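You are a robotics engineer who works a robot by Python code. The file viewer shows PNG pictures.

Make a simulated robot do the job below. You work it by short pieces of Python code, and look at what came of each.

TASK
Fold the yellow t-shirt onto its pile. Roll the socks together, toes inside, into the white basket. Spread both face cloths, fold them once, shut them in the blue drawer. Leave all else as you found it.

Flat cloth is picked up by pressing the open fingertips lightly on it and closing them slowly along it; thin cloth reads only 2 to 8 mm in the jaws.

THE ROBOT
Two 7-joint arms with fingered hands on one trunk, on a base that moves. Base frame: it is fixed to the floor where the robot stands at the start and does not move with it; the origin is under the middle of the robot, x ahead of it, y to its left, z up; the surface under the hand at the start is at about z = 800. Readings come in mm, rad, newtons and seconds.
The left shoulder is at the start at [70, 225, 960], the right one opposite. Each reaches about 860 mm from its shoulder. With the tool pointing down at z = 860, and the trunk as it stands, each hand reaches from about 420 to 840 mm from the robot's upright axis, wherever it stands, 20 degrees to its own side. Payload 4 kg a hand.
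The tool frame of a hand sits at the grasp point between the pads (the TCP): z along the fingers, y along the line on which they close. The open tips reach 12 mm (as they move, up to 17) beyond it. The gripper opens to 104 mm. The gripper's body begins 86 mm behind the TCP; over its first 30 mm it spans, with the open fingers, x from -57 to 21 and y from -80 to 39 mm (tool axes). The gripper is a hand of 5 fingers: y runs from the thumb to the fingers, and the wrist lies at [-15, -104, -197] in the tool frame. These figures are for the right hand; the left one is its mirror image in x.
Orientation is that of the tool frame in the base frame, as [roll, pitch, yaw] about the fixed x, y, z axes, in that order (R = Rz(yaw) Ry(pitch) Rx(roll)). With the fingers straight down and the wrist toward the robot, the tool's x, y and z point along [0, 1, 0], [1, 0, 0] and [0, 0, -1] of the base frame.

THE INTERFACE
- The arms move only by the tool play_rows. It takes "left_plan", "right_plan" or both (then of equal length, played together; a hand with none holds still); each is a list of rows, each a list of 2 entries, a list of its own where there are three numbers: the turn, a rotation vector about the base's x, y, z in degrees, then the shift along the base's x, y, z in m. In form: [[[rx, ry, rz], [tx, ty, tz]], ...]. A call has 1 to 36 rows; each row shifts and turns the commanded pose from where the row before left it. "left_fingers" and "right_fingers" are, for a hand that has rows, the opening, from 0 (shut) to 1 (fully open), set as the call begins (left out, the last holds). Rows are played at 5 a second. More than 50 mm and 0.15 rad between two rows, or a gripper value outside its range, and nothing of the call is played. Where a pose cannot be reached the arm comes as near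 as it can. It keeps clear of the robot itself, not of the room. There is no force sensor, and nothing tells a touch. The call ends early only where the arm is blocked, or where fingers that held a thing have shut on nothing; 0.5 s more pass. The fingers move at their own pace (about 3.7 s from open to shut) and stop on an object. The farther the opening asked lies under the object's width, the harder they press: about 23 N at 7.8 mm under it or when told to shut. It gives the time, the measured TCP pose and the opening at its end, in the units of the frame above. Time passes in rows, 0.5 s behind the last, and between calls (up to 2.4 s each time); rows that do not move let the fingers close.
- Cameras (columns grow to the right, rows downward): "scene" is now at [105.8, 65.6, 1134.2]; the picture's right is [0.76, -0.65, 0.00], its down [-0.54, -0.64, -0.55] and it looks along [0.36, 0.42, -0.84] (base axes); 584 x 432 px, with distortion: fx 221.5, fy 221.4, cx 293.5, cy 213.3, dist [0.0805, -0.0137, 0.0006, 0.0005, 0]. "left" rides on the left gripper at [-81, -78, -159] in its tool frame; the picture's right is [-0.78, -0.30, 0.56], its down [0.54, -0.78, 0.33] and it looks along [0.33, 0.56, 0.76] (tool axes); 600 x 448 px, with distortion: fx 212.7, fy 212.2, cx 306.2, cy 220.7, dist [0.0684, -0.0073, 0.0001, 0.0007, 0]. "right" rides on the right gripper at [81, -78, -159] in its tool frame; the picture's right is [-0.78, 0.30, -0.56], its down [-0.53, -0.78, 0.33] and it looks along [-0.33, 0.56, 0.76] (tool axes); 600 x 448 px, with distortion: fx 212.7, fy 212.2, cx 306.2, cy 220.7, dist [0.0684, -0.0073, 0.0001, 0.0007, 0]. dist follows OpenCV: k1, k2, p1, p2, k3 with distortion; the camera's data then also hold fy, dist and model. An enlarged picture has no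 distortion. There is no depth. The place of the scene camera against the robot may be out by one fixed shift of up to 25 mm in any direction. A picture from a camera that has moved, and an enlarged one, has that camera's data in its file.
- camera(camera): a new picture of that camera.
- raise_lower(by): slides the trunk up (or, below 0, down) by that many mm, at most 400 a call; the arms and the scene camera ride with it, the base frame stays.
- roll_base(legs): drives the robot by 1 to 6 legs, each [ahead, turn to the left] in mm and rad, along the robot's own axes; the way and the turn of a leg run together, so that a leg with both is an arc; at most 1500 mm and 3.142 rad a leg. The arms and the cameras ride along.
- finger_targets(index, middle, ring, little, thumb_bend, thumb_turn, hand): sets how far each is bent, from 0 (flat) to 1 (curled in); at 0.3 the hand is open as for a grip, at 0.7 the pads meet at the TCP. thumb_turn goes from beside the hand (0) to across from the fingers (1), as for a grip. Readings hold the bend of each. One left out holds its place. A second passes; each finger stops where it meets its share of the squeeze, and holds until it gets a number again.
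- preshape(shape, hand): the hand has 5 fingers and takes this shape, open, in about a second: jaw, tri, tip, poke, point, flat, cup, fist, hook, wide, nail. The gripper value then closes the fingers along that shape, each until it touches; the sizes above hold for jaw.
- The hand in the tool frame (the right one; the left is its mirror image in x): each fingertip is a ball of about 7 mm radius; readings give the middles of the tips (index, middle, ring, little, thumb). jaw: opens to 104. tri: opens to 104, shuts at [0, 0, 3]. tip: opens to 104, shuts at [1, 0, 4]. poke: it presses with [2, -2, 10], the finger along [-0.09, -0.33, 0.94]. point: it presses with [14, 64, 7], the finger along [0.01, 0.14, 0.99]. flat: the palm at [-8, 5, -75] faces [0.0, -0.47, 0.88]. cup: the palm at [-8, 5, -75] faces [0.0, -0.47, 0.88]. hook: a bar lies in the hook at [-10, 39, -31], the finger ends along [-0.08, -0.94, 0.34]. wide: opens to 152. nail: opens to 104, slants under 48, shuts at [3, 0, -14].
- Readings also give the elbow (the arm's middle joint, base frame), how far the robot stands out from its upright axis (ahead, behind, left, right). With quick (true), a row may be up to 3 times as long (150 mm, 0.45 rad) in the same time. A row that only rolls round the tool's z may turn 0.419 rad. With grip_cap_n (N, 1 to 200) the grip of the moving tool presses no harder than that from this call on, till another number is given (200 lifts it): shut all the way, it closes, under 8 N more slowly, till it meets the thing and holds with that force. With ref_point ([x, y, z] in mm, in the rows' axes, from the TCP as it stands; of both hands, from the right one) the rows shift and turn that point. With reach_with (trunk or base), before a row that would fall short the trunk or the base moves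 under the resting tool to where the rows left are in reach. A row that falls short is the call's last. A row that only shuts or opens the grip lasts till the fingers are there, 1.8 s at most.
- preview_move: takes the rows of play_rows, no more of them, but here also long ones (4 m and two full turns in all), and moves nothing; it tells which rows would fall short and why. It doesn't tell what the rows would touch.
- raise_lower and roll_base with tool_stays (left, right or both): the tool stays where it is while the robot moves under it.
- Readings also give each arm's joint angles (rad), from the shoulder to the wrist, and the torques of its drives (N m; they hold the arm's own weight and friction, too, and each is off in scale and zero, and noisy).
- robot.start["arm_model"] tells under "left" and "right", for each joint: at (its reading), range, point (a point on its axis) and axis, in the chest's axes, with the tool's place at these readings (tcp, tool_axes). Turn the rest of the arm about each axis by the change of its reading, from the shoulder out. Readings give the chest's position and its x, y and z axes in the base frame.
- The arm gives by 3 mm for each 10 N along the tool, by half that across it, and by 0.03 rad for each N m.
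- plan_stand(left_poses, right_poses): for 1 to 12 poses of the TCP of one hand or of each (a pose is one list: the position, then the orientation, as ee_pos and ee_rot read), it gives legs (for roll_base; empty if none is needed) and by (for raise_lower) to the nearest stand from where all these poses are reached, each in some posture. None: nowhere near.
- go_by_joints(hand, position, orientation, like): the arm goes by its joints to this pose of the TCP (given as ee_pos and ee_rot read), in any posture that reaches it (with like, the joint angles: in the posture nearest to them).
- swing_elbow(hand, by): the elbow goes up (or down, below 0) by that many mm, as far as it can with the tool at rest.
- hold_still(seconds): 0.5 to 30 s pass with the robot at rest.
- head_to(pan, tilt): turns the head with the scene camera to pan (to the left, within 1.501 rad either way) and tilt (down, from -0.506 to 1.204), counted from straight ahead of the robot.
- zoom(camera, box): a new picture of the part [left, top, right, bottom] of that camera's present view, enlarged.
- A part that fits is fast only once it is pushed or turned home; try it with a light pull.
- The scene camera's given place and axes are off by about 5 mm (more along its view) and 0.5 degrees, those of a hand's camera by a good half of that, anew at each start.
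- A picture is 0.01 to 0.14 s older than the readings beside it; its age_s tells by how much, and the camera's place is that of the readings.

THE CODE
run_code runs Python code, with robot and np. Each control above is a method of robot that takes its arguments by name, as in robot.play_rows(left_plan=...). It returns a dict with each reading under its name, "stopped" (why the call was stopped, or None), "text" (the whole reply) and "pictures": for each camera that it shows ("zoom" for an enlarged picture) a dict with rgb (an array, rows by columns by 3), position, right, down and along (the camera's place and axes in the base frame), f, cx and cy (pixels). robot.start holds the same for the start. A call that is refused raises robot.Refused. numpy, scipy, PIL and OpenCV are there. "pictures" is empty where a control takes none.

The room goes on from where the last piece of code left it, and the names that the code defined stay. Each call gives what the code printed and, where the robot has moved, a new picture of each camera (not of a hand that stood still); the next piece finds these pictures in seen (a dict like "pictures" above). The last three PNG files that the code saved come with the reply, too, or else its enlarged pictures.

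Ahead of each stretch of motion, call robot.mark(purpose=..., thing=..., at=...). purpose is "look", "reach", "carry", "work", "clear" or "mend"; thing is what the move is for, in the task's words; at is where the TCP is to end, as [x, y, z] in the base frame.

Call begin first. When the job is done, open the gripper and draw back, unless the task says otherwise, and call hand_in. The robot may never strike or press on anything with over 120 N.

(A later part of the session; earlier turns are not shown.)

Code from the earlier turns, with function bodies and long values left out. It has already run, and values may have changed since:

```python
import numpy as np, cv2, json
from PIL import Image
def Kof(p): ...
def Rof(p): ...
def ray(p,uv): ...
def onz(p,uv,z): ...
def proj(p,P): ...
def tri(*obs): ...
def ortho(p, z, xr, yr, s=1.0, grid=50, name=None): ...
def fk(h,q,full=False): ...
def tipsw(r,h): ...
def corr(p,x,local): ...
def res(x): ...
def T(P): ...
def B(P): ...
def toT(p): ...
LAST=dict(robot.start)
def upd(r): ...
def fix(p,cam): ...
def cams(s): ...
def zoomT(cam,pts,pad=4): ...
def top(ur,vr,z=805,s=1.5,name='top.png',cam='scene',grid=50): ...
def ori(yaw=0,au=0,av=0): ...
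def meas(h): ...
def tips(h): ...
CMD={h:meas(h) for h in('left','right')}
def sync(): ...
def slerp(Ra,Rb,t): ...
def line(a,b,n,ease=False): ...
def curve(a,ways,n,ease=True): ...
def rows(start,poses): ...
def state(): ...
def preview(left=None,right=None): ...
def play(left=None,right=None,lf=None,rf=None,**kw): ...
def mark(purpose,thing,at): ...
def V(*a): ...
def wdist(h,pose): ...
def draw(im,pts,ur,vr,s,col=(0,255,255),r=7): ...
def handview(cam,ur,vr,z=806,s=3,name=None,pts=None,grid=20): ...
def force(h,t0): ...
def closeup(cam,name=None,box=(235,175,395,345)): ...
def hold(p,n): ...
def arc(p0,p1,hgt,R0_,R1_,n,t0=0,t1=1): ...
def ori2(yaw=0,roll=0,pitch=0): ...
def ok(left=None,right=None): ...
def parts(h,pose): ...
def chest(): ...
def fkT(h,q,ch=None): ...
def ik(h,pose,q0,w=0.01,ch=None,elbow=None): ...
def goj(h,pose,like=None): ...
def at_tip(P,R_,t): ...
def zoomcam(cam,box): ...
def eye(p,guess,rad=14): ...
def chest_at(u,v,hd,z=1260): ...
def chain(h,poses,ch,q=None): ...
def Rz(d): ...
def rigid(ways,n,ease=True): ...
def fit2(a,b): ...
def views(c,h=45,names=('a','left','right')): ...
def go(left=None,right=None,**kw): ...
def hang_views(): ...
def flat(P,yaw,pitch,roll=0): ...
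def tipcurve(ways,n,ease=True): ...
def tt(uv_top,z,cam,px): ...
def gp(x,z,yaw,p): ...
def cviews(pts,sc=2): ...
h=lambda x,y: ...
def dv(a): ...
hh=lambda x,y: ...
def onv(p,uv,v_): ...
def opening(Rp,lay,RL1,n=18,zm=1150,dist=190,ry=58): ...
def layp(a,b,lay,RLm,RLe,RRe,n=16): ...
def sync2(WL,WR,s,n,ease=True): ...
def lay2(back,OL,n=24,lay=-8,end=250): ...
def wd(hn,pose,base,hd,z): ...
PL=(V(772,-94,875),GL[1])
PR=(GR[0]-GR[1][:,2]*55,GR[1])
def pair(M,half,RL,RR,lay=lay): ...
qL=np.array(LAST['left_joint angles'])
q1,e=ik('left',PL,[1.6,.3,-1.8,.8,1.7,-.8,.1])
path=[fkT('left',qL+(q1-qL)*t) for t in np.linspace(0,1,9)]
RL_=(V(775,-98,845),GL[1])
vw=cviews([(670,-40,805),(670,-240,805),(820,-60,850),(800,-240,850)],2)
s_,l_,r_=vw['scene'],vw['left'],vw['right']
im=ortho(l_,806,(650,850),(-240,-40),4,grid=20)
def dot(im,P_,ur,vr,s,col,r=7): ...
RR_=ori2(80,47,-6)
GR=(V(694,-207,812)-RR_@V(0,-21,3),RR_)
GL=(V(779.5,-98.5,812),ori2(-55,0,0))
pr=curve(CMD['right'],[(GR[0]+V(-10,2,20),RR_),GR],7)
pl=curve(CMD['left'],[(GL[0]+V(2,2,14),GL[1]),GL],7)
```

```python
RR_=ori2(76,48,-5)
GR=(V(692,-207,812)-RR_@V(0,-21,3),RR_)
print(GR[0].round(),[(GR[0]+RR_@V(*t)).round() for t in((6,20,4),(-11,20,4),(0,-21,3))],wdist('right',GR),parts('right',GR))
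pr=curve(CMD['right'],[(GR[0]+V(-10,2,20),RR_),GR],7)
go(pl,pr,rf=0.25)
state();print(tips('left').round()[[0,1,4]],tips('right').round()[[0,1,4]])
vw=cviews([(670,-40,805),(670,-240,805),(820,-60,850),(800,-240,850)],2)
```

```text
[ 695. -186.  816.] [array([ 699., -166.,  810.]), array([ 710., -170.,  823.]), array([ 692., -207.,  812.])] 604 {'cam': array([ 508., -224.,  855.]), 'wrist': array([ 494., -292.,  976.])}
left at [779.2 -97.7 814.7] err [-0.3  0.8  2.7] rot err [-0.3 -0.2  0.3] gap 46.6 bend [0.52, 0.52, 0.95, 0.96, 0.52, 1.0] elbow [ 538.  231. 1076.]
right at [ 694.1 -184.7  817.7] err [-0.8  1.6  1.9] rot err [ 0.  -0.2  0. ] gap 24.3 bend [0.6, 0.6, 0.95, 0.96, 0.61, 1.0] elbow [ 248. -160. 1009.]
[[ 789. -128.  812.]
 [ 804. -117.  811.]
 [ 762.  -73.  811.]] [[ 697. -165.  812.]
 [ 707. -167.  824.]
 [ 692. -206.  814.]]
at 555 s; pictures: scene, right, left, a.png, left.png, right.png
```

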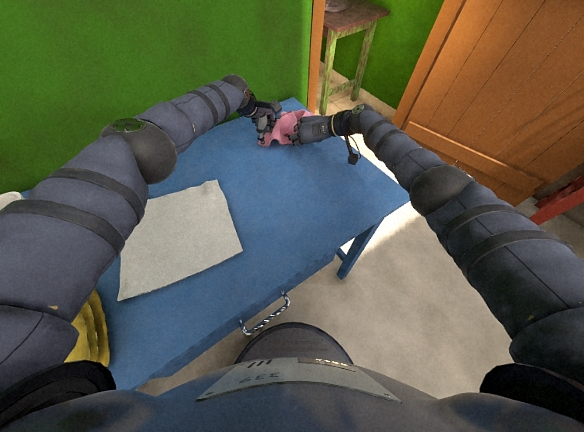

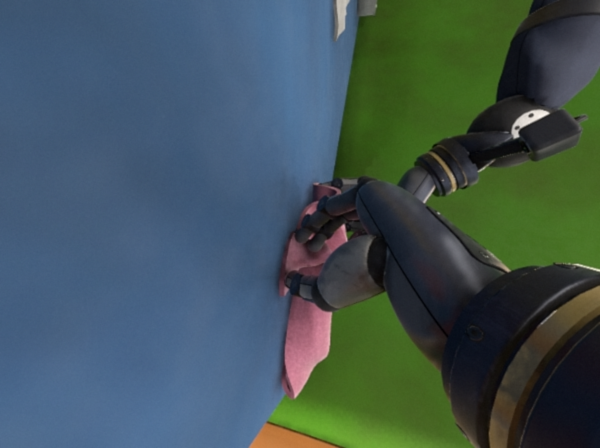

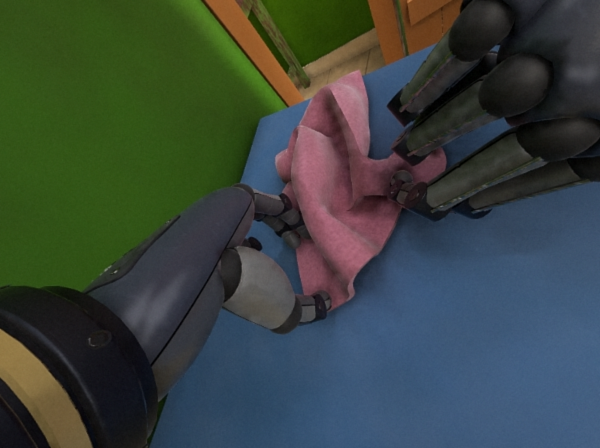

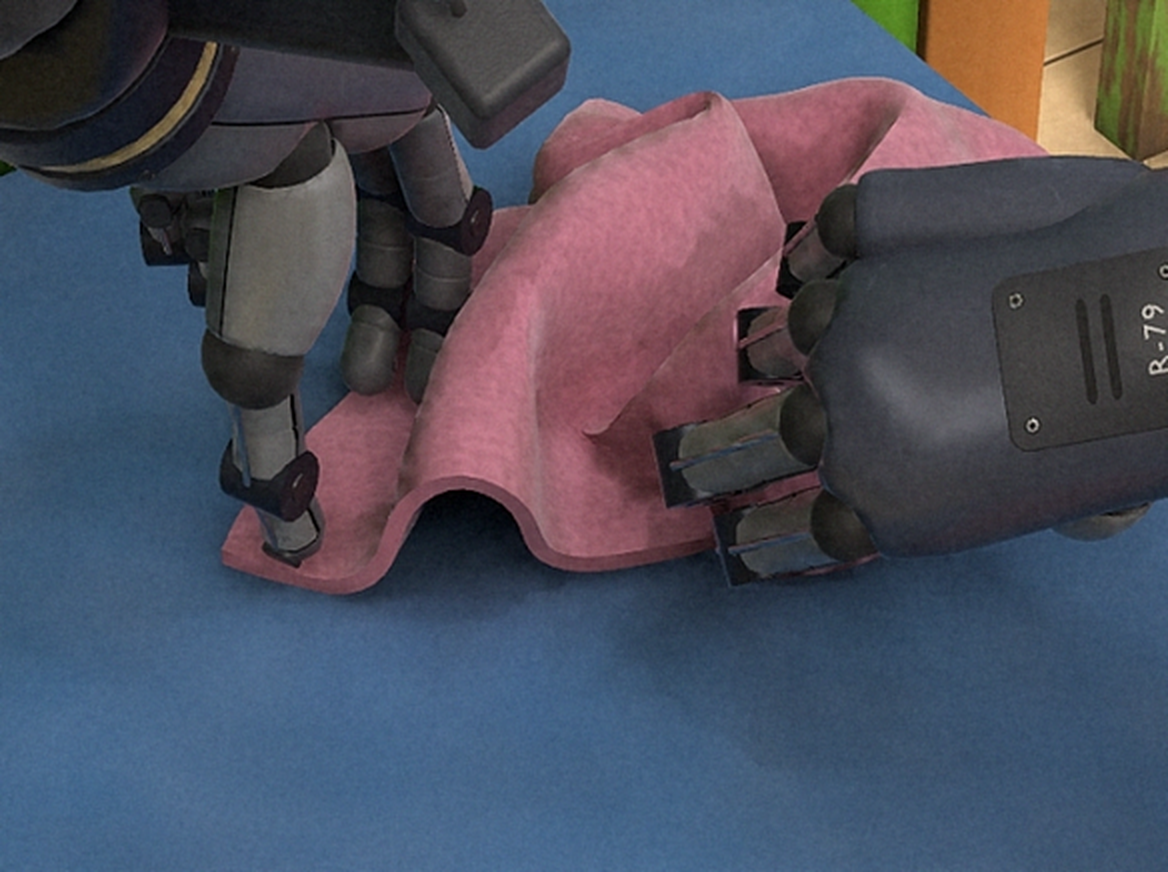

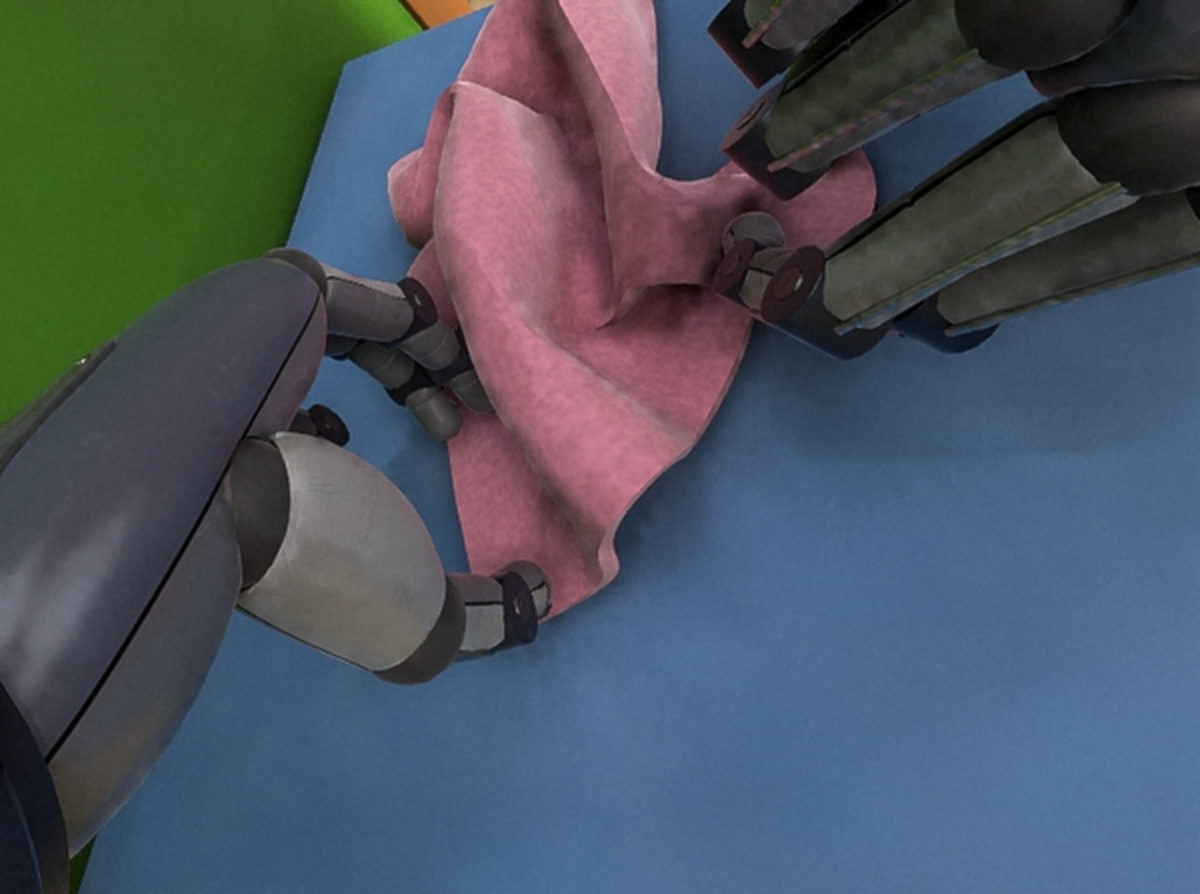

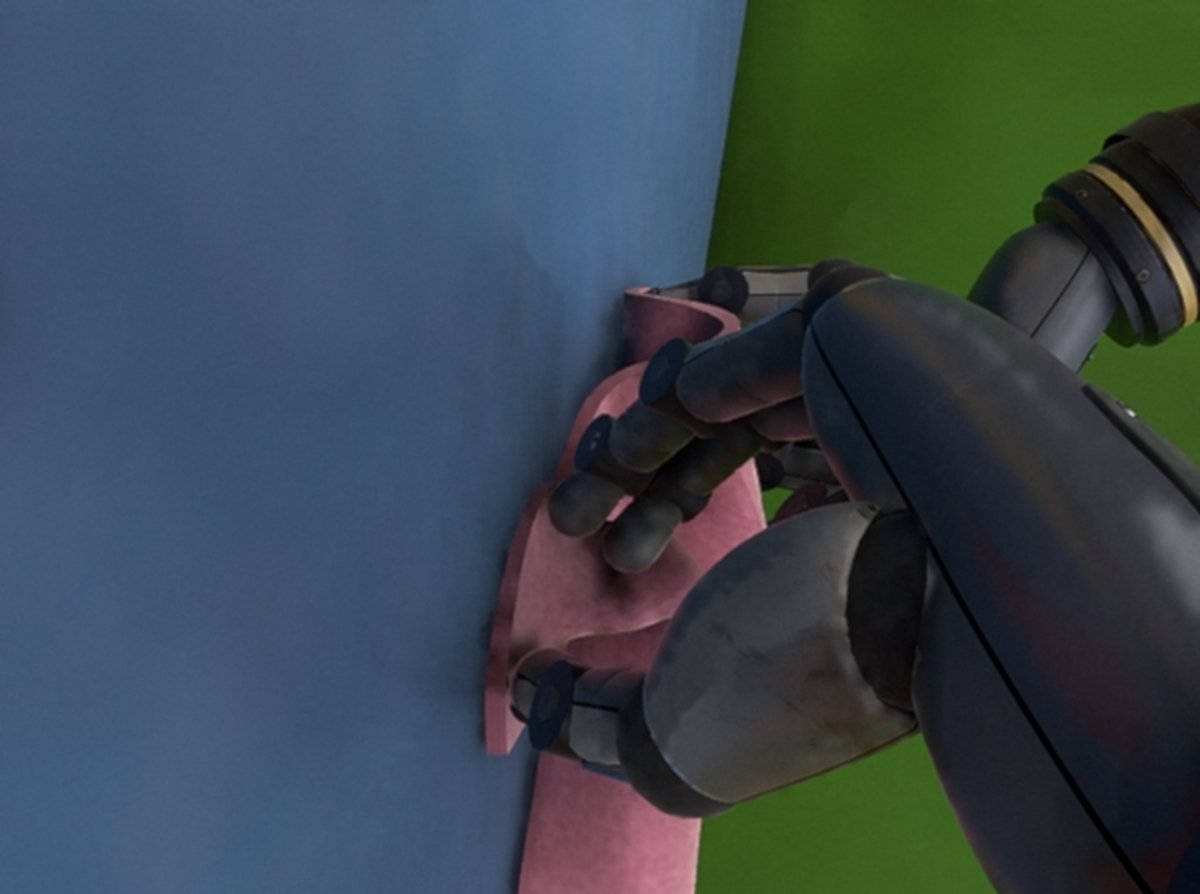

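```python
GR2=(GR[0]+V(0,0,-2.5),ori2(76,48,-9))
mark('reach','pink face cloth',GR2[0])
go(hold((GL[0]+V(0,0,-0.5),GL[1]),10),hold(GR2,10),lf=0,rf=0,grip_cap_n=20)
state();print(tips('left').round()[[0,1,4]],tips('right').round()[[0,1,4]])
vw=cviews([(670,-40,805),(670,-240,805),(820,-60,850),(800,-240,850)],2)
```

```text
left at [778.9 -99.1 815.2] err [-0.6 -0.6  3.7] rot err [-0.3 -0.1  0.3] gap 0.0 bend [0.7, 0.7, 0.96, 0.97, 0.7, 1.0] elbow [ 536.  228. 1076.]
right at [ 694.7 -185.   816.8] err [-0.1  1.3  3.5] rot err [ 0.2 -0.3  0.1] gap 0.0 bend [0.63, 0.73, 1.0, 1.0, 0.7, 1.0] elbow [ 258. -149. 1012.]
[[ 773. -106.  812.]
 [ 788.  -98.  810.]
 [ 774.  -89.  811.]] [[ 696. -168.  811.]
 [ 701. -193.  821.]
 [ 697. -185.  814.]]
at 558 s; pictures: scene, right, left, a.png, left.png, right.png
```

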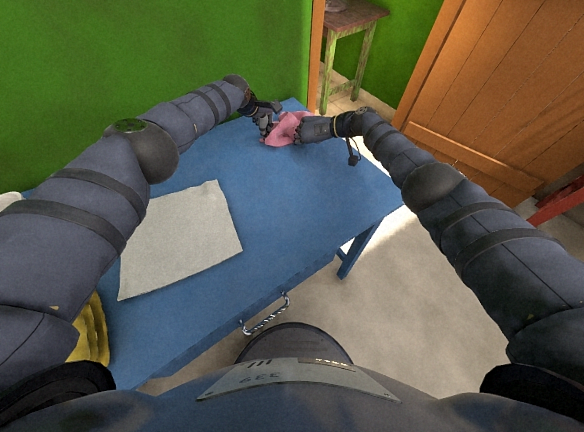

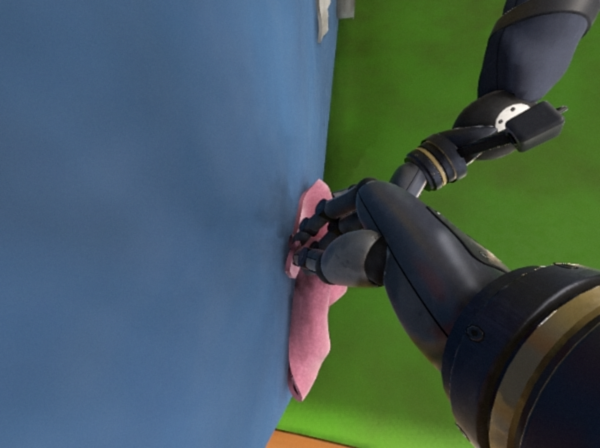

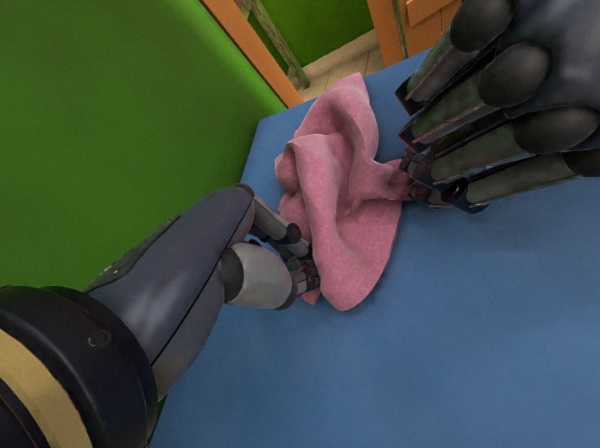

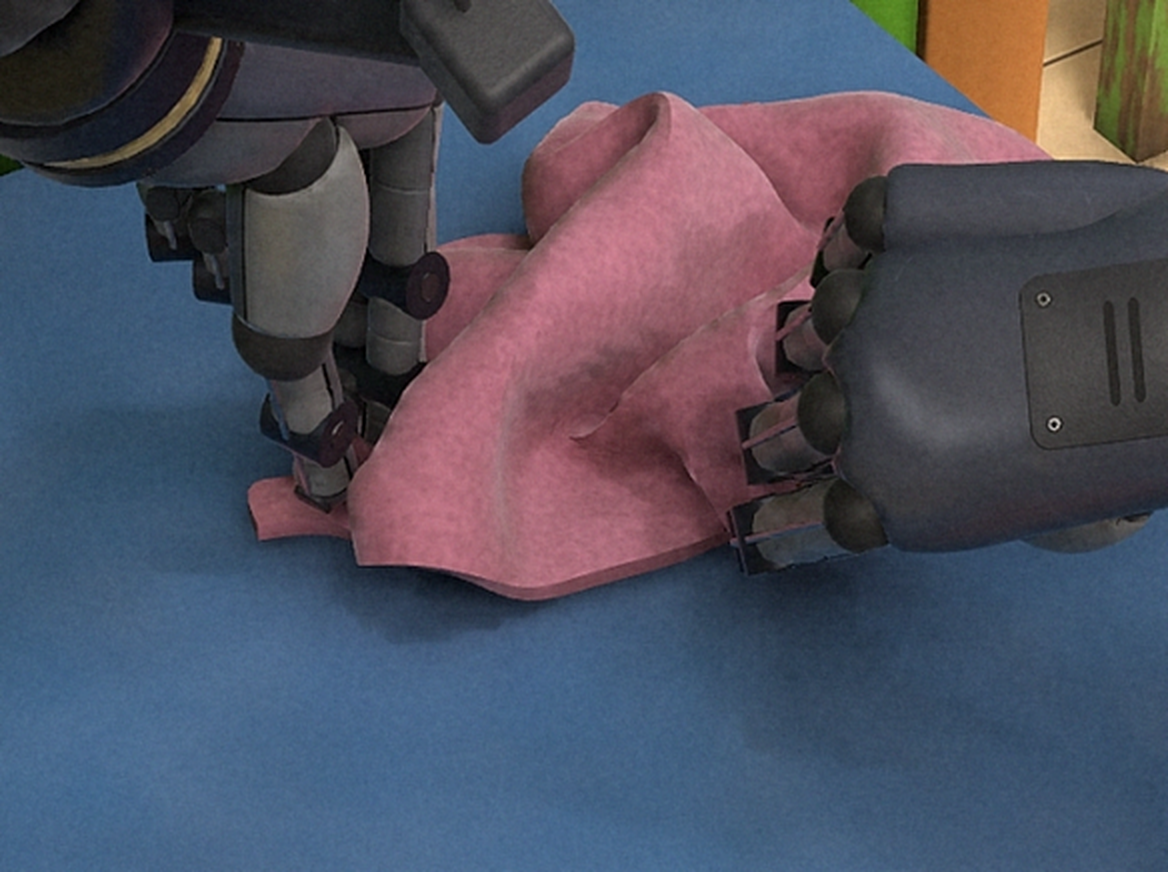

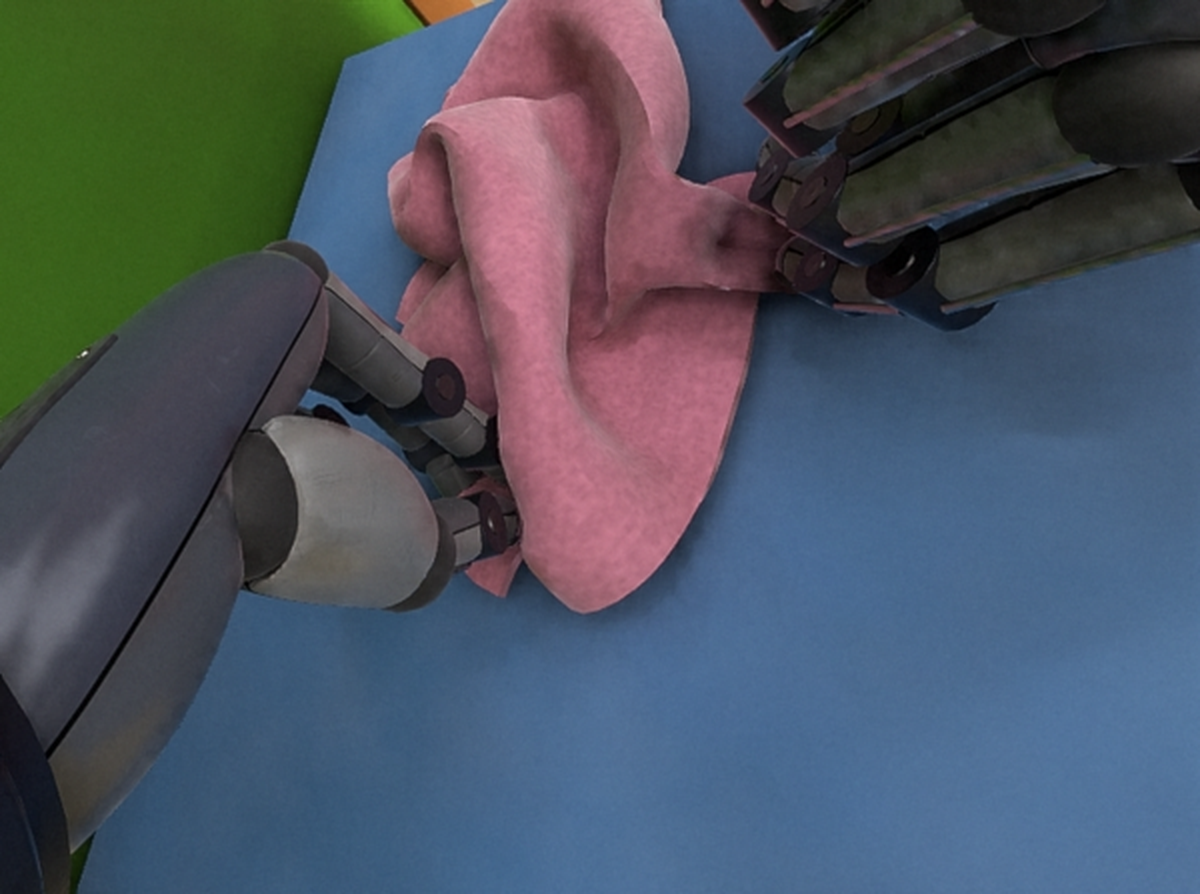

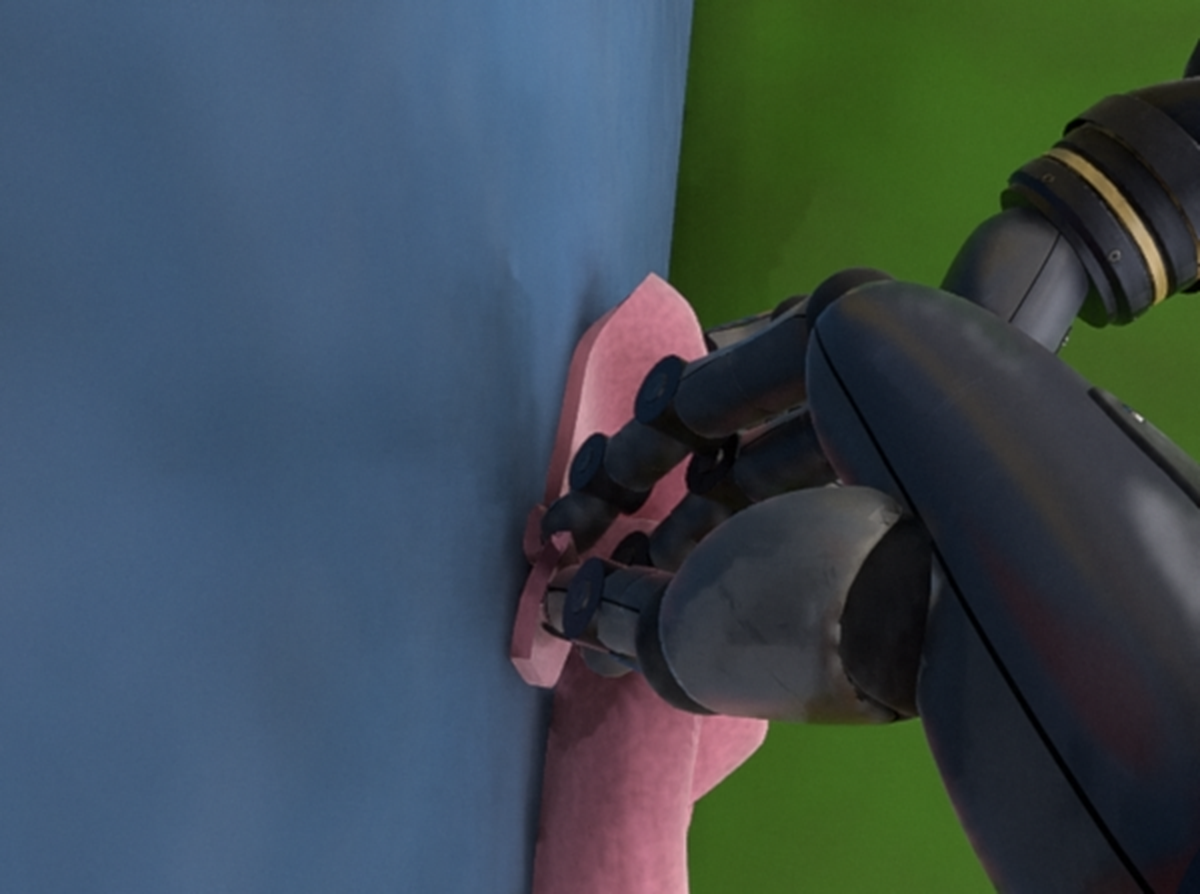

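```python
a,b=CMD['left'],CMD['right']
pl,pr=sync2([a,(a[0]+V(-1,0,14),a[1]),(V(745,-62,890),ori2(-50,0,0))],[b,(b[0]+V(-1,0,14),b[1]),(V(672,-180,890),ori2(70,38,-5))],[0,.33,1],9)
mark('work','pink face cloth',pl[-1][0])
go(pl,pr)
state();print(tips('left').round()[[0,1,4]],tips('right').round()[[0,1,4]])
vw=cviews([(640,-20,805),(640,-240,805),(820,-30,900),(800,-260,900),(650,-20,900),(640,-240,900)],2)
```

```text
left at [744.7 -61.5 890.1] err [-0.3  0.5  0.1] rot err [-0.  -0.  -0.2] gap 0.0 bend [0.71, 0.71, 1.0, 1.0, 0.7, 1.0] elbow [ 579.  311. 1154.]
right at [ 671.  -179.2  887.9] err [-1.   0.8 -2.1] rot err [ 0.   0.1 -0. ] gap 0.0 bend [0.62, 0.75, 1.0, 1.0, 0.7, 1.0] elbow [ 220. -207. 1046.]
[[736. -68. 887.]
 [754. -59. 886.]
 [741. -52. 887.]] [[ 673. -162.  880.]
 [ 675. -190.  894.]
 [ 671. -178.  886.]]
at 560 s; pictures: scene, right, left, a.png, left.png, right.png
```

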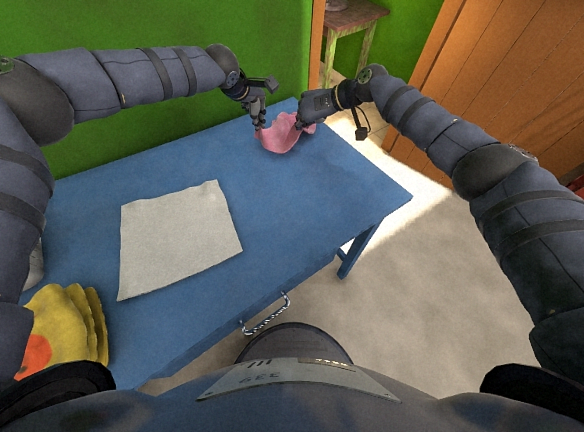

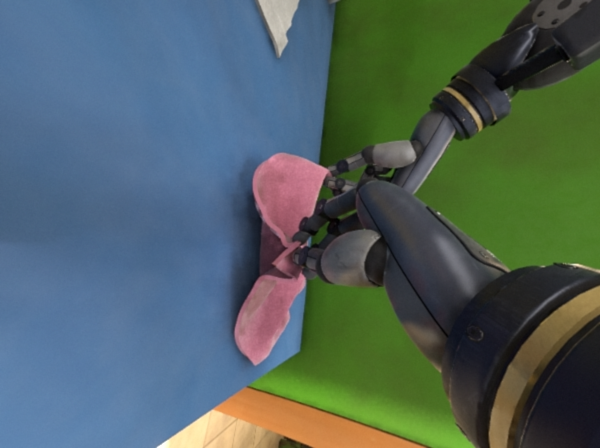

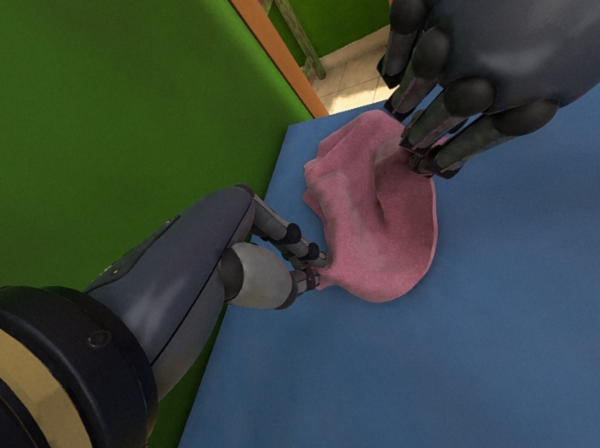

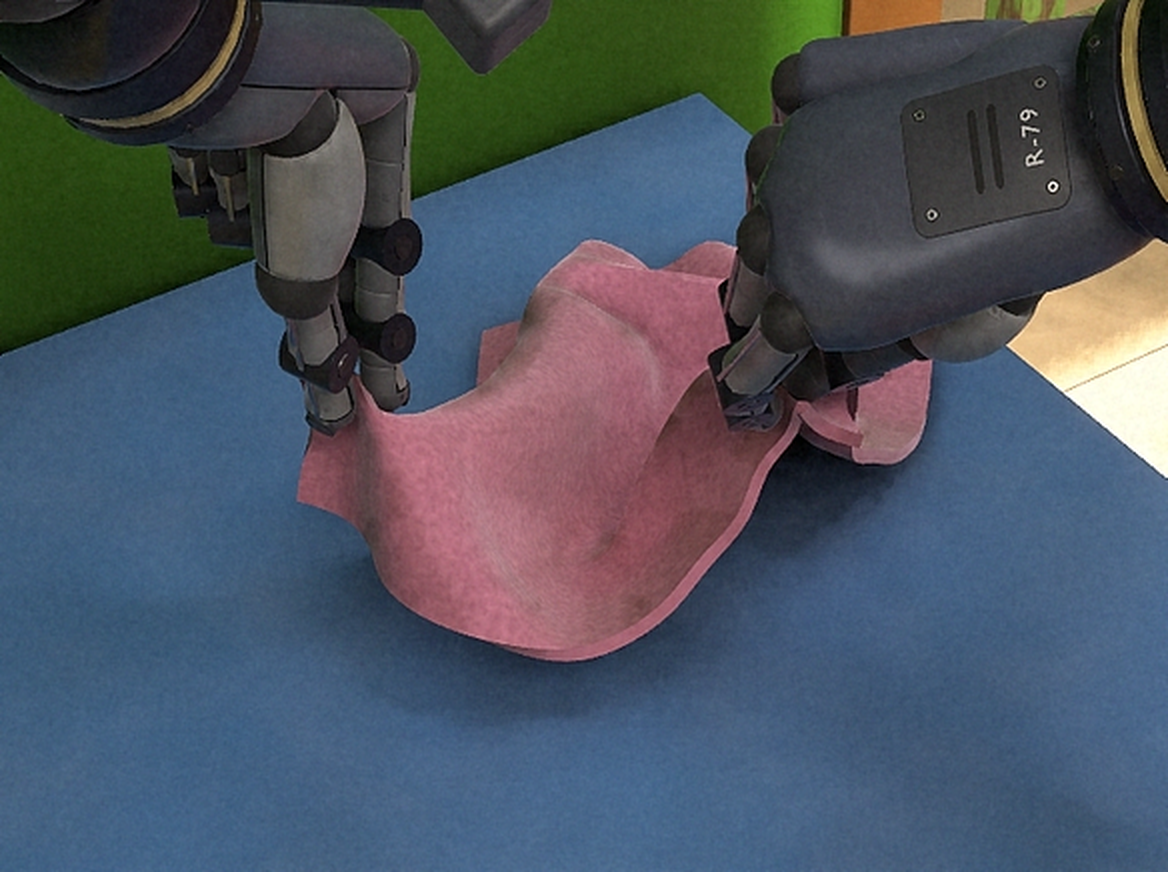

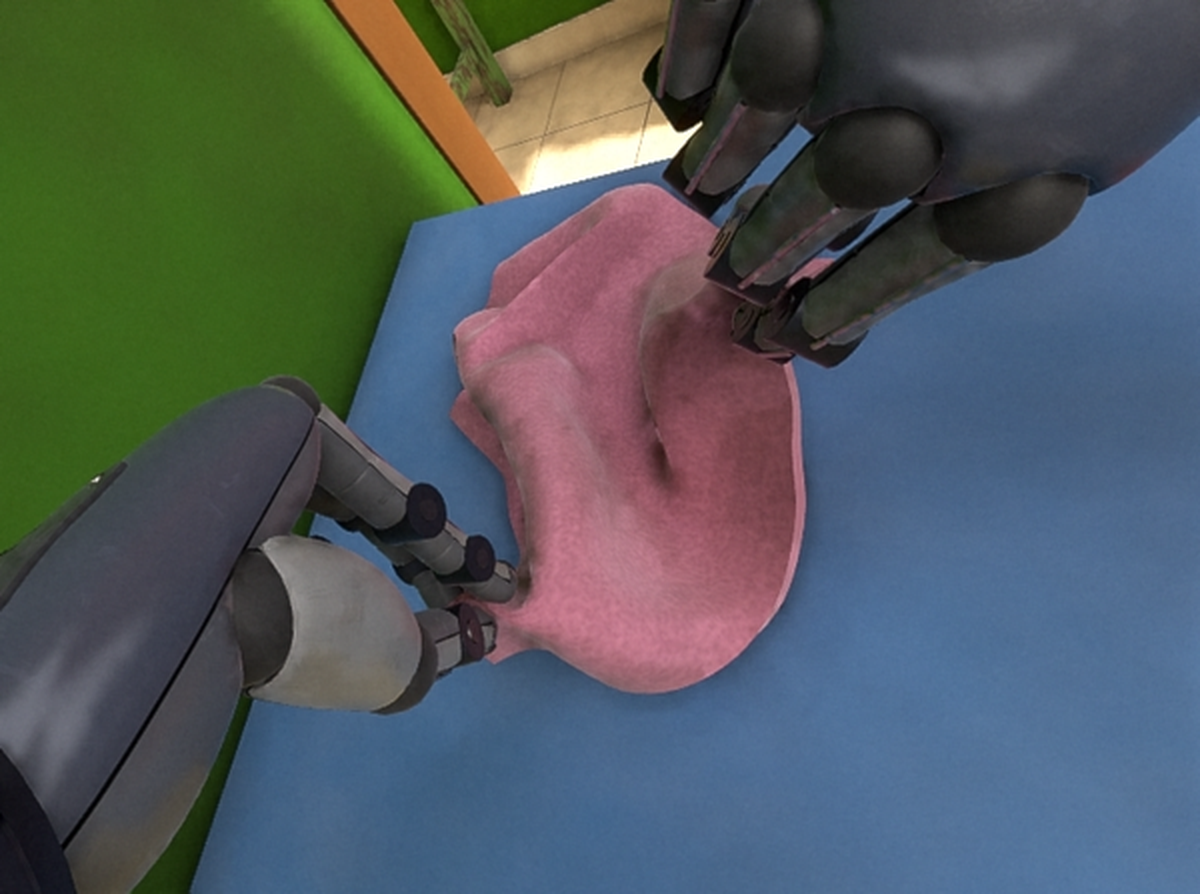

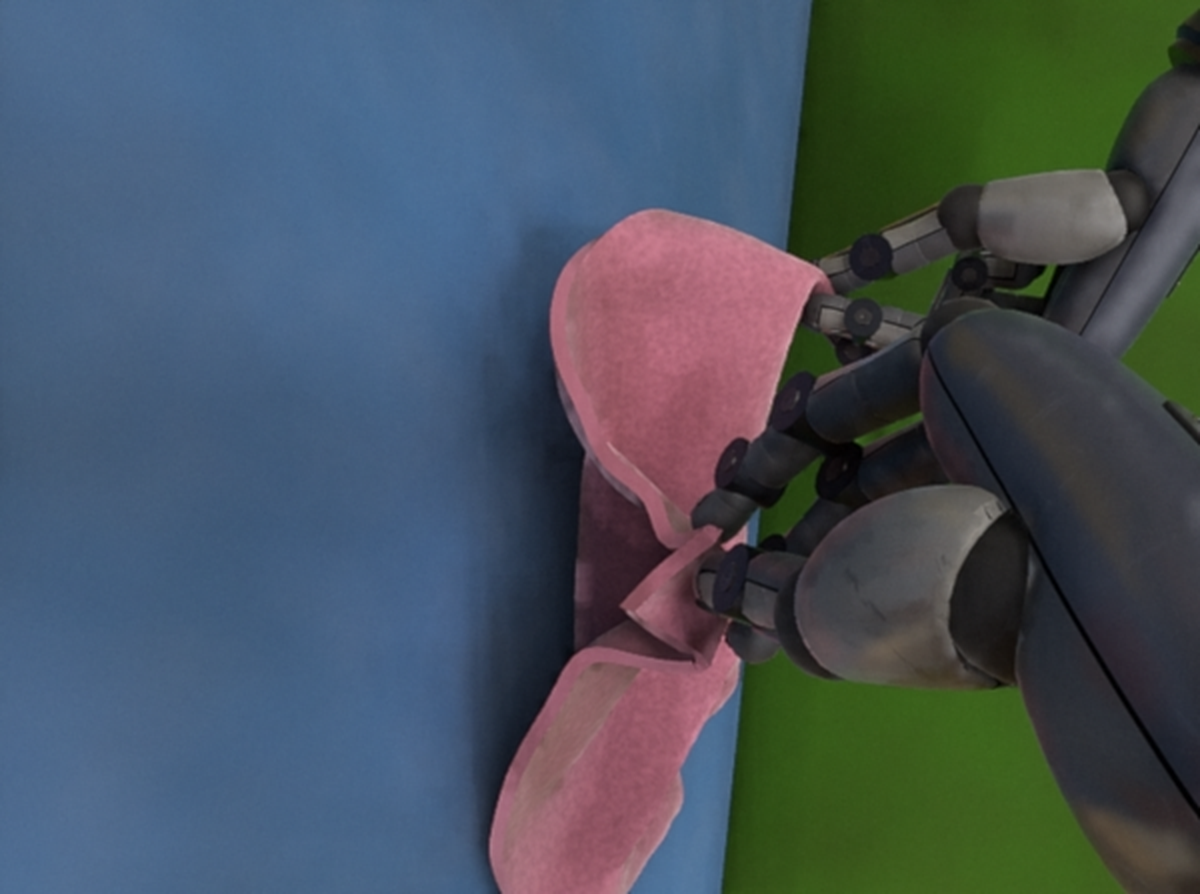

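```python
a,b=CMD['left'],CMD['right']
lay=-28;F=V(672,-140,0);e_=dv(lay);n_=dv(lay+90)
HL=(F+n_*108+V(0,0,1055),ori2(-35,0,0));HR=(F-n_*78+V(0,0,1085),ori2(58,18,0))
pl,pr=sync2([a,(V(730,-45,960),ori2(-42,0,0)),HL],[b,(V(650,-200,975),ori2(62,28,0)),HR],[0,.45,1],12)
print(HL[0].round(),HR[0].round(),np.linalg.norm(HL[0]-HR[0]),wdist('left',HL),wdist('right',HR))
mark('work','pink face cloth',HL[0])
go(pl,pr);state()
vw=cviews([(730,10,820),(600,-270,820),(730,10,1080),(610,-260,1100),(760,-200,820)],2)
```

```text
[ 723.  -45. 1055.] [ 635. -209. 1085.] 188.40382161729096 531 626
left at [ 722.4  -44.4 1054.5] err [-0.3  0.2 -0.5] rot err [ 0.2 -0.1  0.2] gap 0.0 bend [0.71, 0.71, 1.0, 1.0, 0.7, 1.0] elbow [ 562.  327. 1250.]
right at [ 634.9 -208.5 1084.3] err [-0.4  0.4 -0.7] rot err [-0.1 -0.2  0.2] gap 0.0 bend [0.62, 0.75, 1.0, 1.0, 0.7, 1.0] elbow [ 254. -184. 1191.]
at 565 s; pictures: scene, right, left, a.png, left.png, right.png
```

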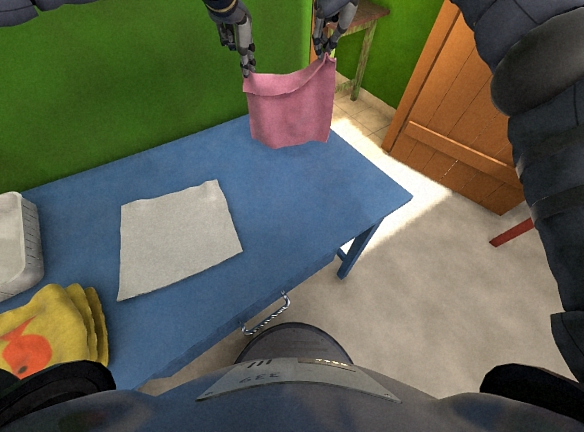

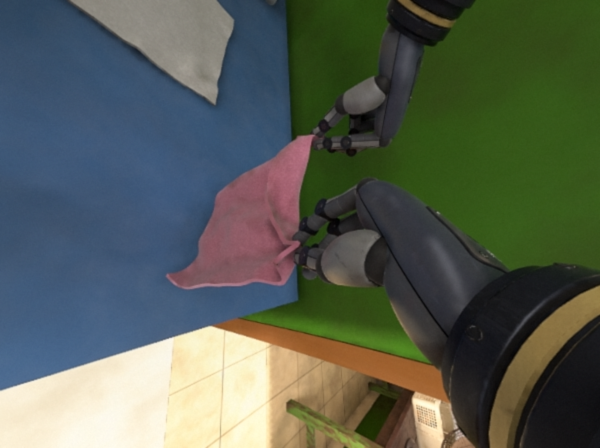

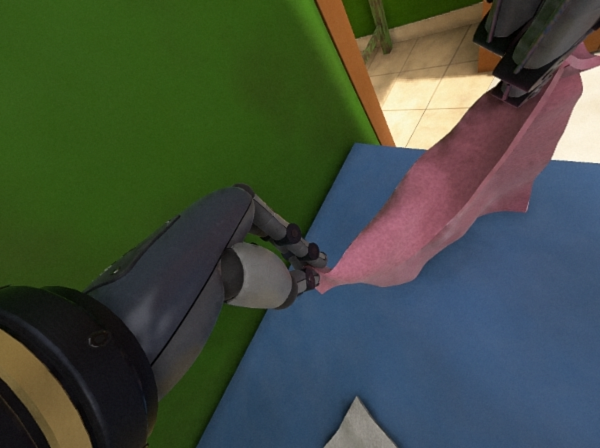

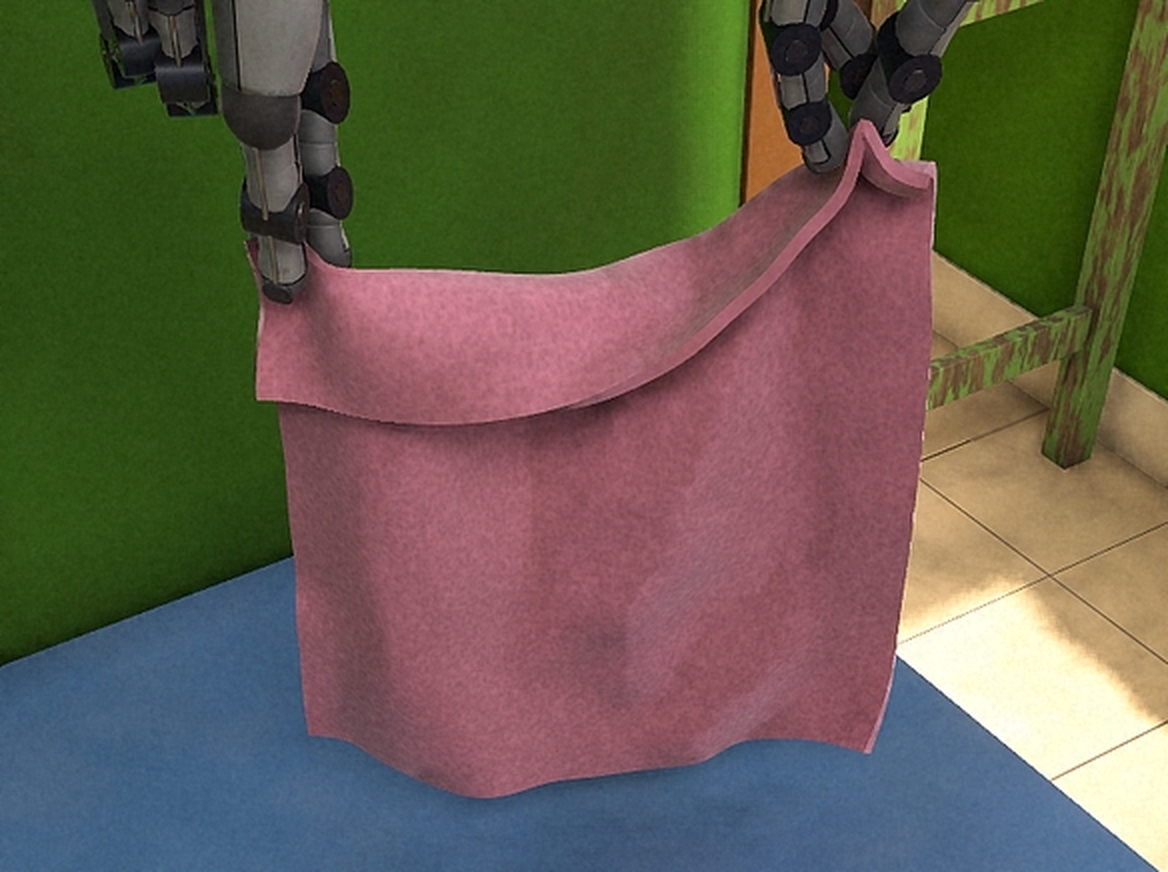

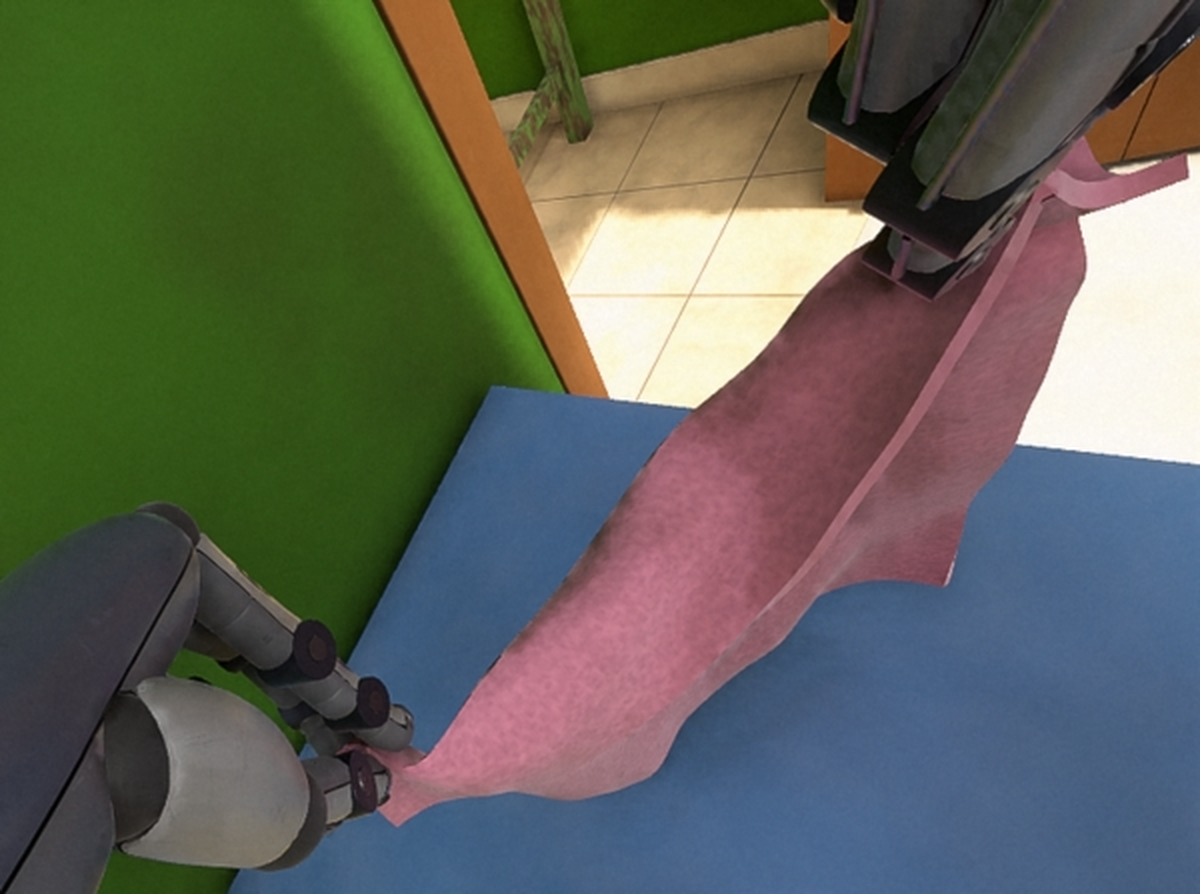

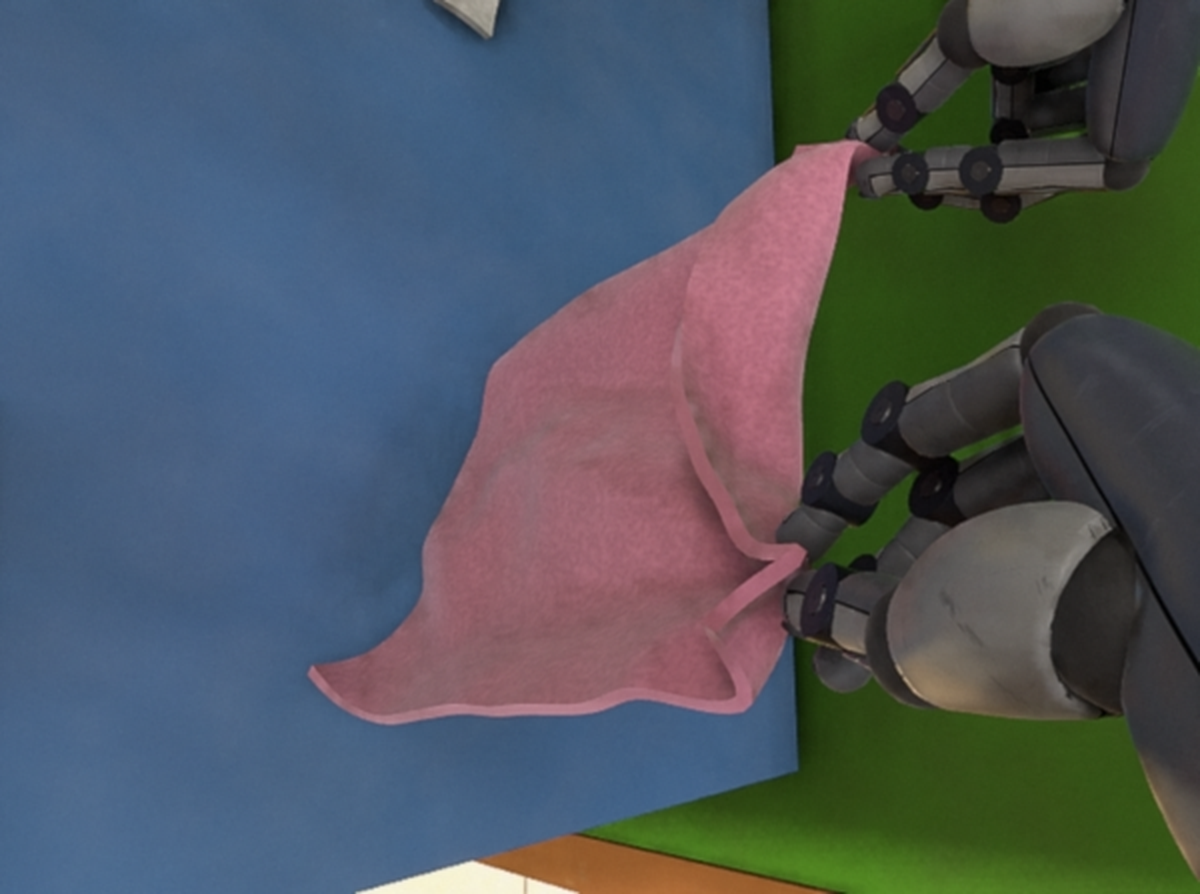

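```python
s_,l_,r_=vw['scene'],vw['left'],vw['right']
print('P3',tri((s_,hh(868,752)),(l_,hh(948,586)),(r_,hh(310,670))))
print('bulge',tri((s_,hh(485,797)),(l_,hh(655,772)),(r_,hh(493,365))))
print('b2',tri((s_,hh(705,760)),(l_,hh(780,642)),(r_,hh(425,550))))
print('P4',[ (ray(s_,hh(308,735))[0]*t+s_['position']).round() for t in(720,740,760,780)])
print('P1',tri((s_,hh(257,400)),(l_,hh(398,826)),(r_,hh(797,147))))
print('P2',tri((s_,hh(928,190)),(l_,hh(1187,170)),(r_,hh(712,625))))
print('hem mid',tri((s_,hh(570,408)),(l_,hh(745,640)),(r_,hh(675,360))))
```

```text
P3 (array([ 611.6, -222.5,  843. ]), [1.7, 2.3, 2.5])
bulge (array([688.8, -80. , 833.2]), [3.9, 4.2, 3.4])
b2 (array([ 662.2, -174. ,  827.7]), [0.9, 3.3, 4.0])
P4 [array([716., -13., 879.]), array([731., -18., 867.]), array([746., -24., 854.]), array([761., -29., 842.])]
P1 (array([ 718.5,  -19.8, 1011.6]), [1.1, 0.8, 0.5])
P2 (array([ 609.4, -211.3, 1071.6]), [1.9, 1.1, 1.9])
hem mid (array([ 656.8, -118.8, 1006. ]), [11.7, 9.3, 5.0])
at 565 s; pictures: none, as the robot has not moved
```

```python
a,b=CMD['left'],CMD['right'];g_=dv(152)
def at(p,s,z,lat=0): return V(*(p[0]+g_*s+n_*lat)[:2],z)
WL=[a,(at(a,18,1022),a[1]),(at(a,72,990),ori2(-33,0,5)),(at(a,138,930),ori2(-30,0,14)),(at(a,200,872),ori2(-28,0,22)),(at(a,236,850),ori2(-28,0,25)),(at(a,222,818),ori2(-28,0,10))]
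WR=[b,(at(b,18,1052),b[1]),(at(b,78,1020,-1),ori2(58,14,0)),(at(b,152,955,-3),ori2(58,8,0)),(at(b,225,885,-4),ori2(58,3,0)),(at(b,270,848,-5),ori2(58,0,0)),(at(b,258,819,-5),ori2(58,0,0))]
s=np.r_[0,np.cumsum([45,70,95,95,60,60])];s=s/s[-1]
pl,pr=sync2(WL,WR,s,24)
print(pl[-1][0].round(),pr[-1][0].round(),[round(np.linalg.norm(l[0]-r[0])) for l,r in zip(WL,WR)])
mark('work','pink face cloth',pl[-1][0])
go(pl,pr);state()
top((330,800),(-310,170),z=805,s=2,name='top.png')
vw=cviews([(380,-130,805),(490,130,805),(600,60,840),(450,-170,840)],2)
```

```text
[527.  60. 818.] [405. -92. 819.] [188, 188, 189, 191, 192, 194, 194]
left at [526.   59.5 819.4] err [-0.7 -0.1  1.4] rot err [-0.   0.2 -0.1] gap 0.0 bend [0.71, 0.71, 1.0, 1.0, 0.7, 1.0] elbow [ 586.  353. 1182.]
right at [404.4 -91.2 819.1] err [-0.8  0.9  0.1] rot err [ 0.2  0.1 -0.1] gap 0.0 bend [0.62, 0.75, 1.0, 1.0, 0.7, 1.0] elbow [  68. -283. 1055.]
at 570 s; pictures: scene, right, left, a.png, left.png, right.png
```

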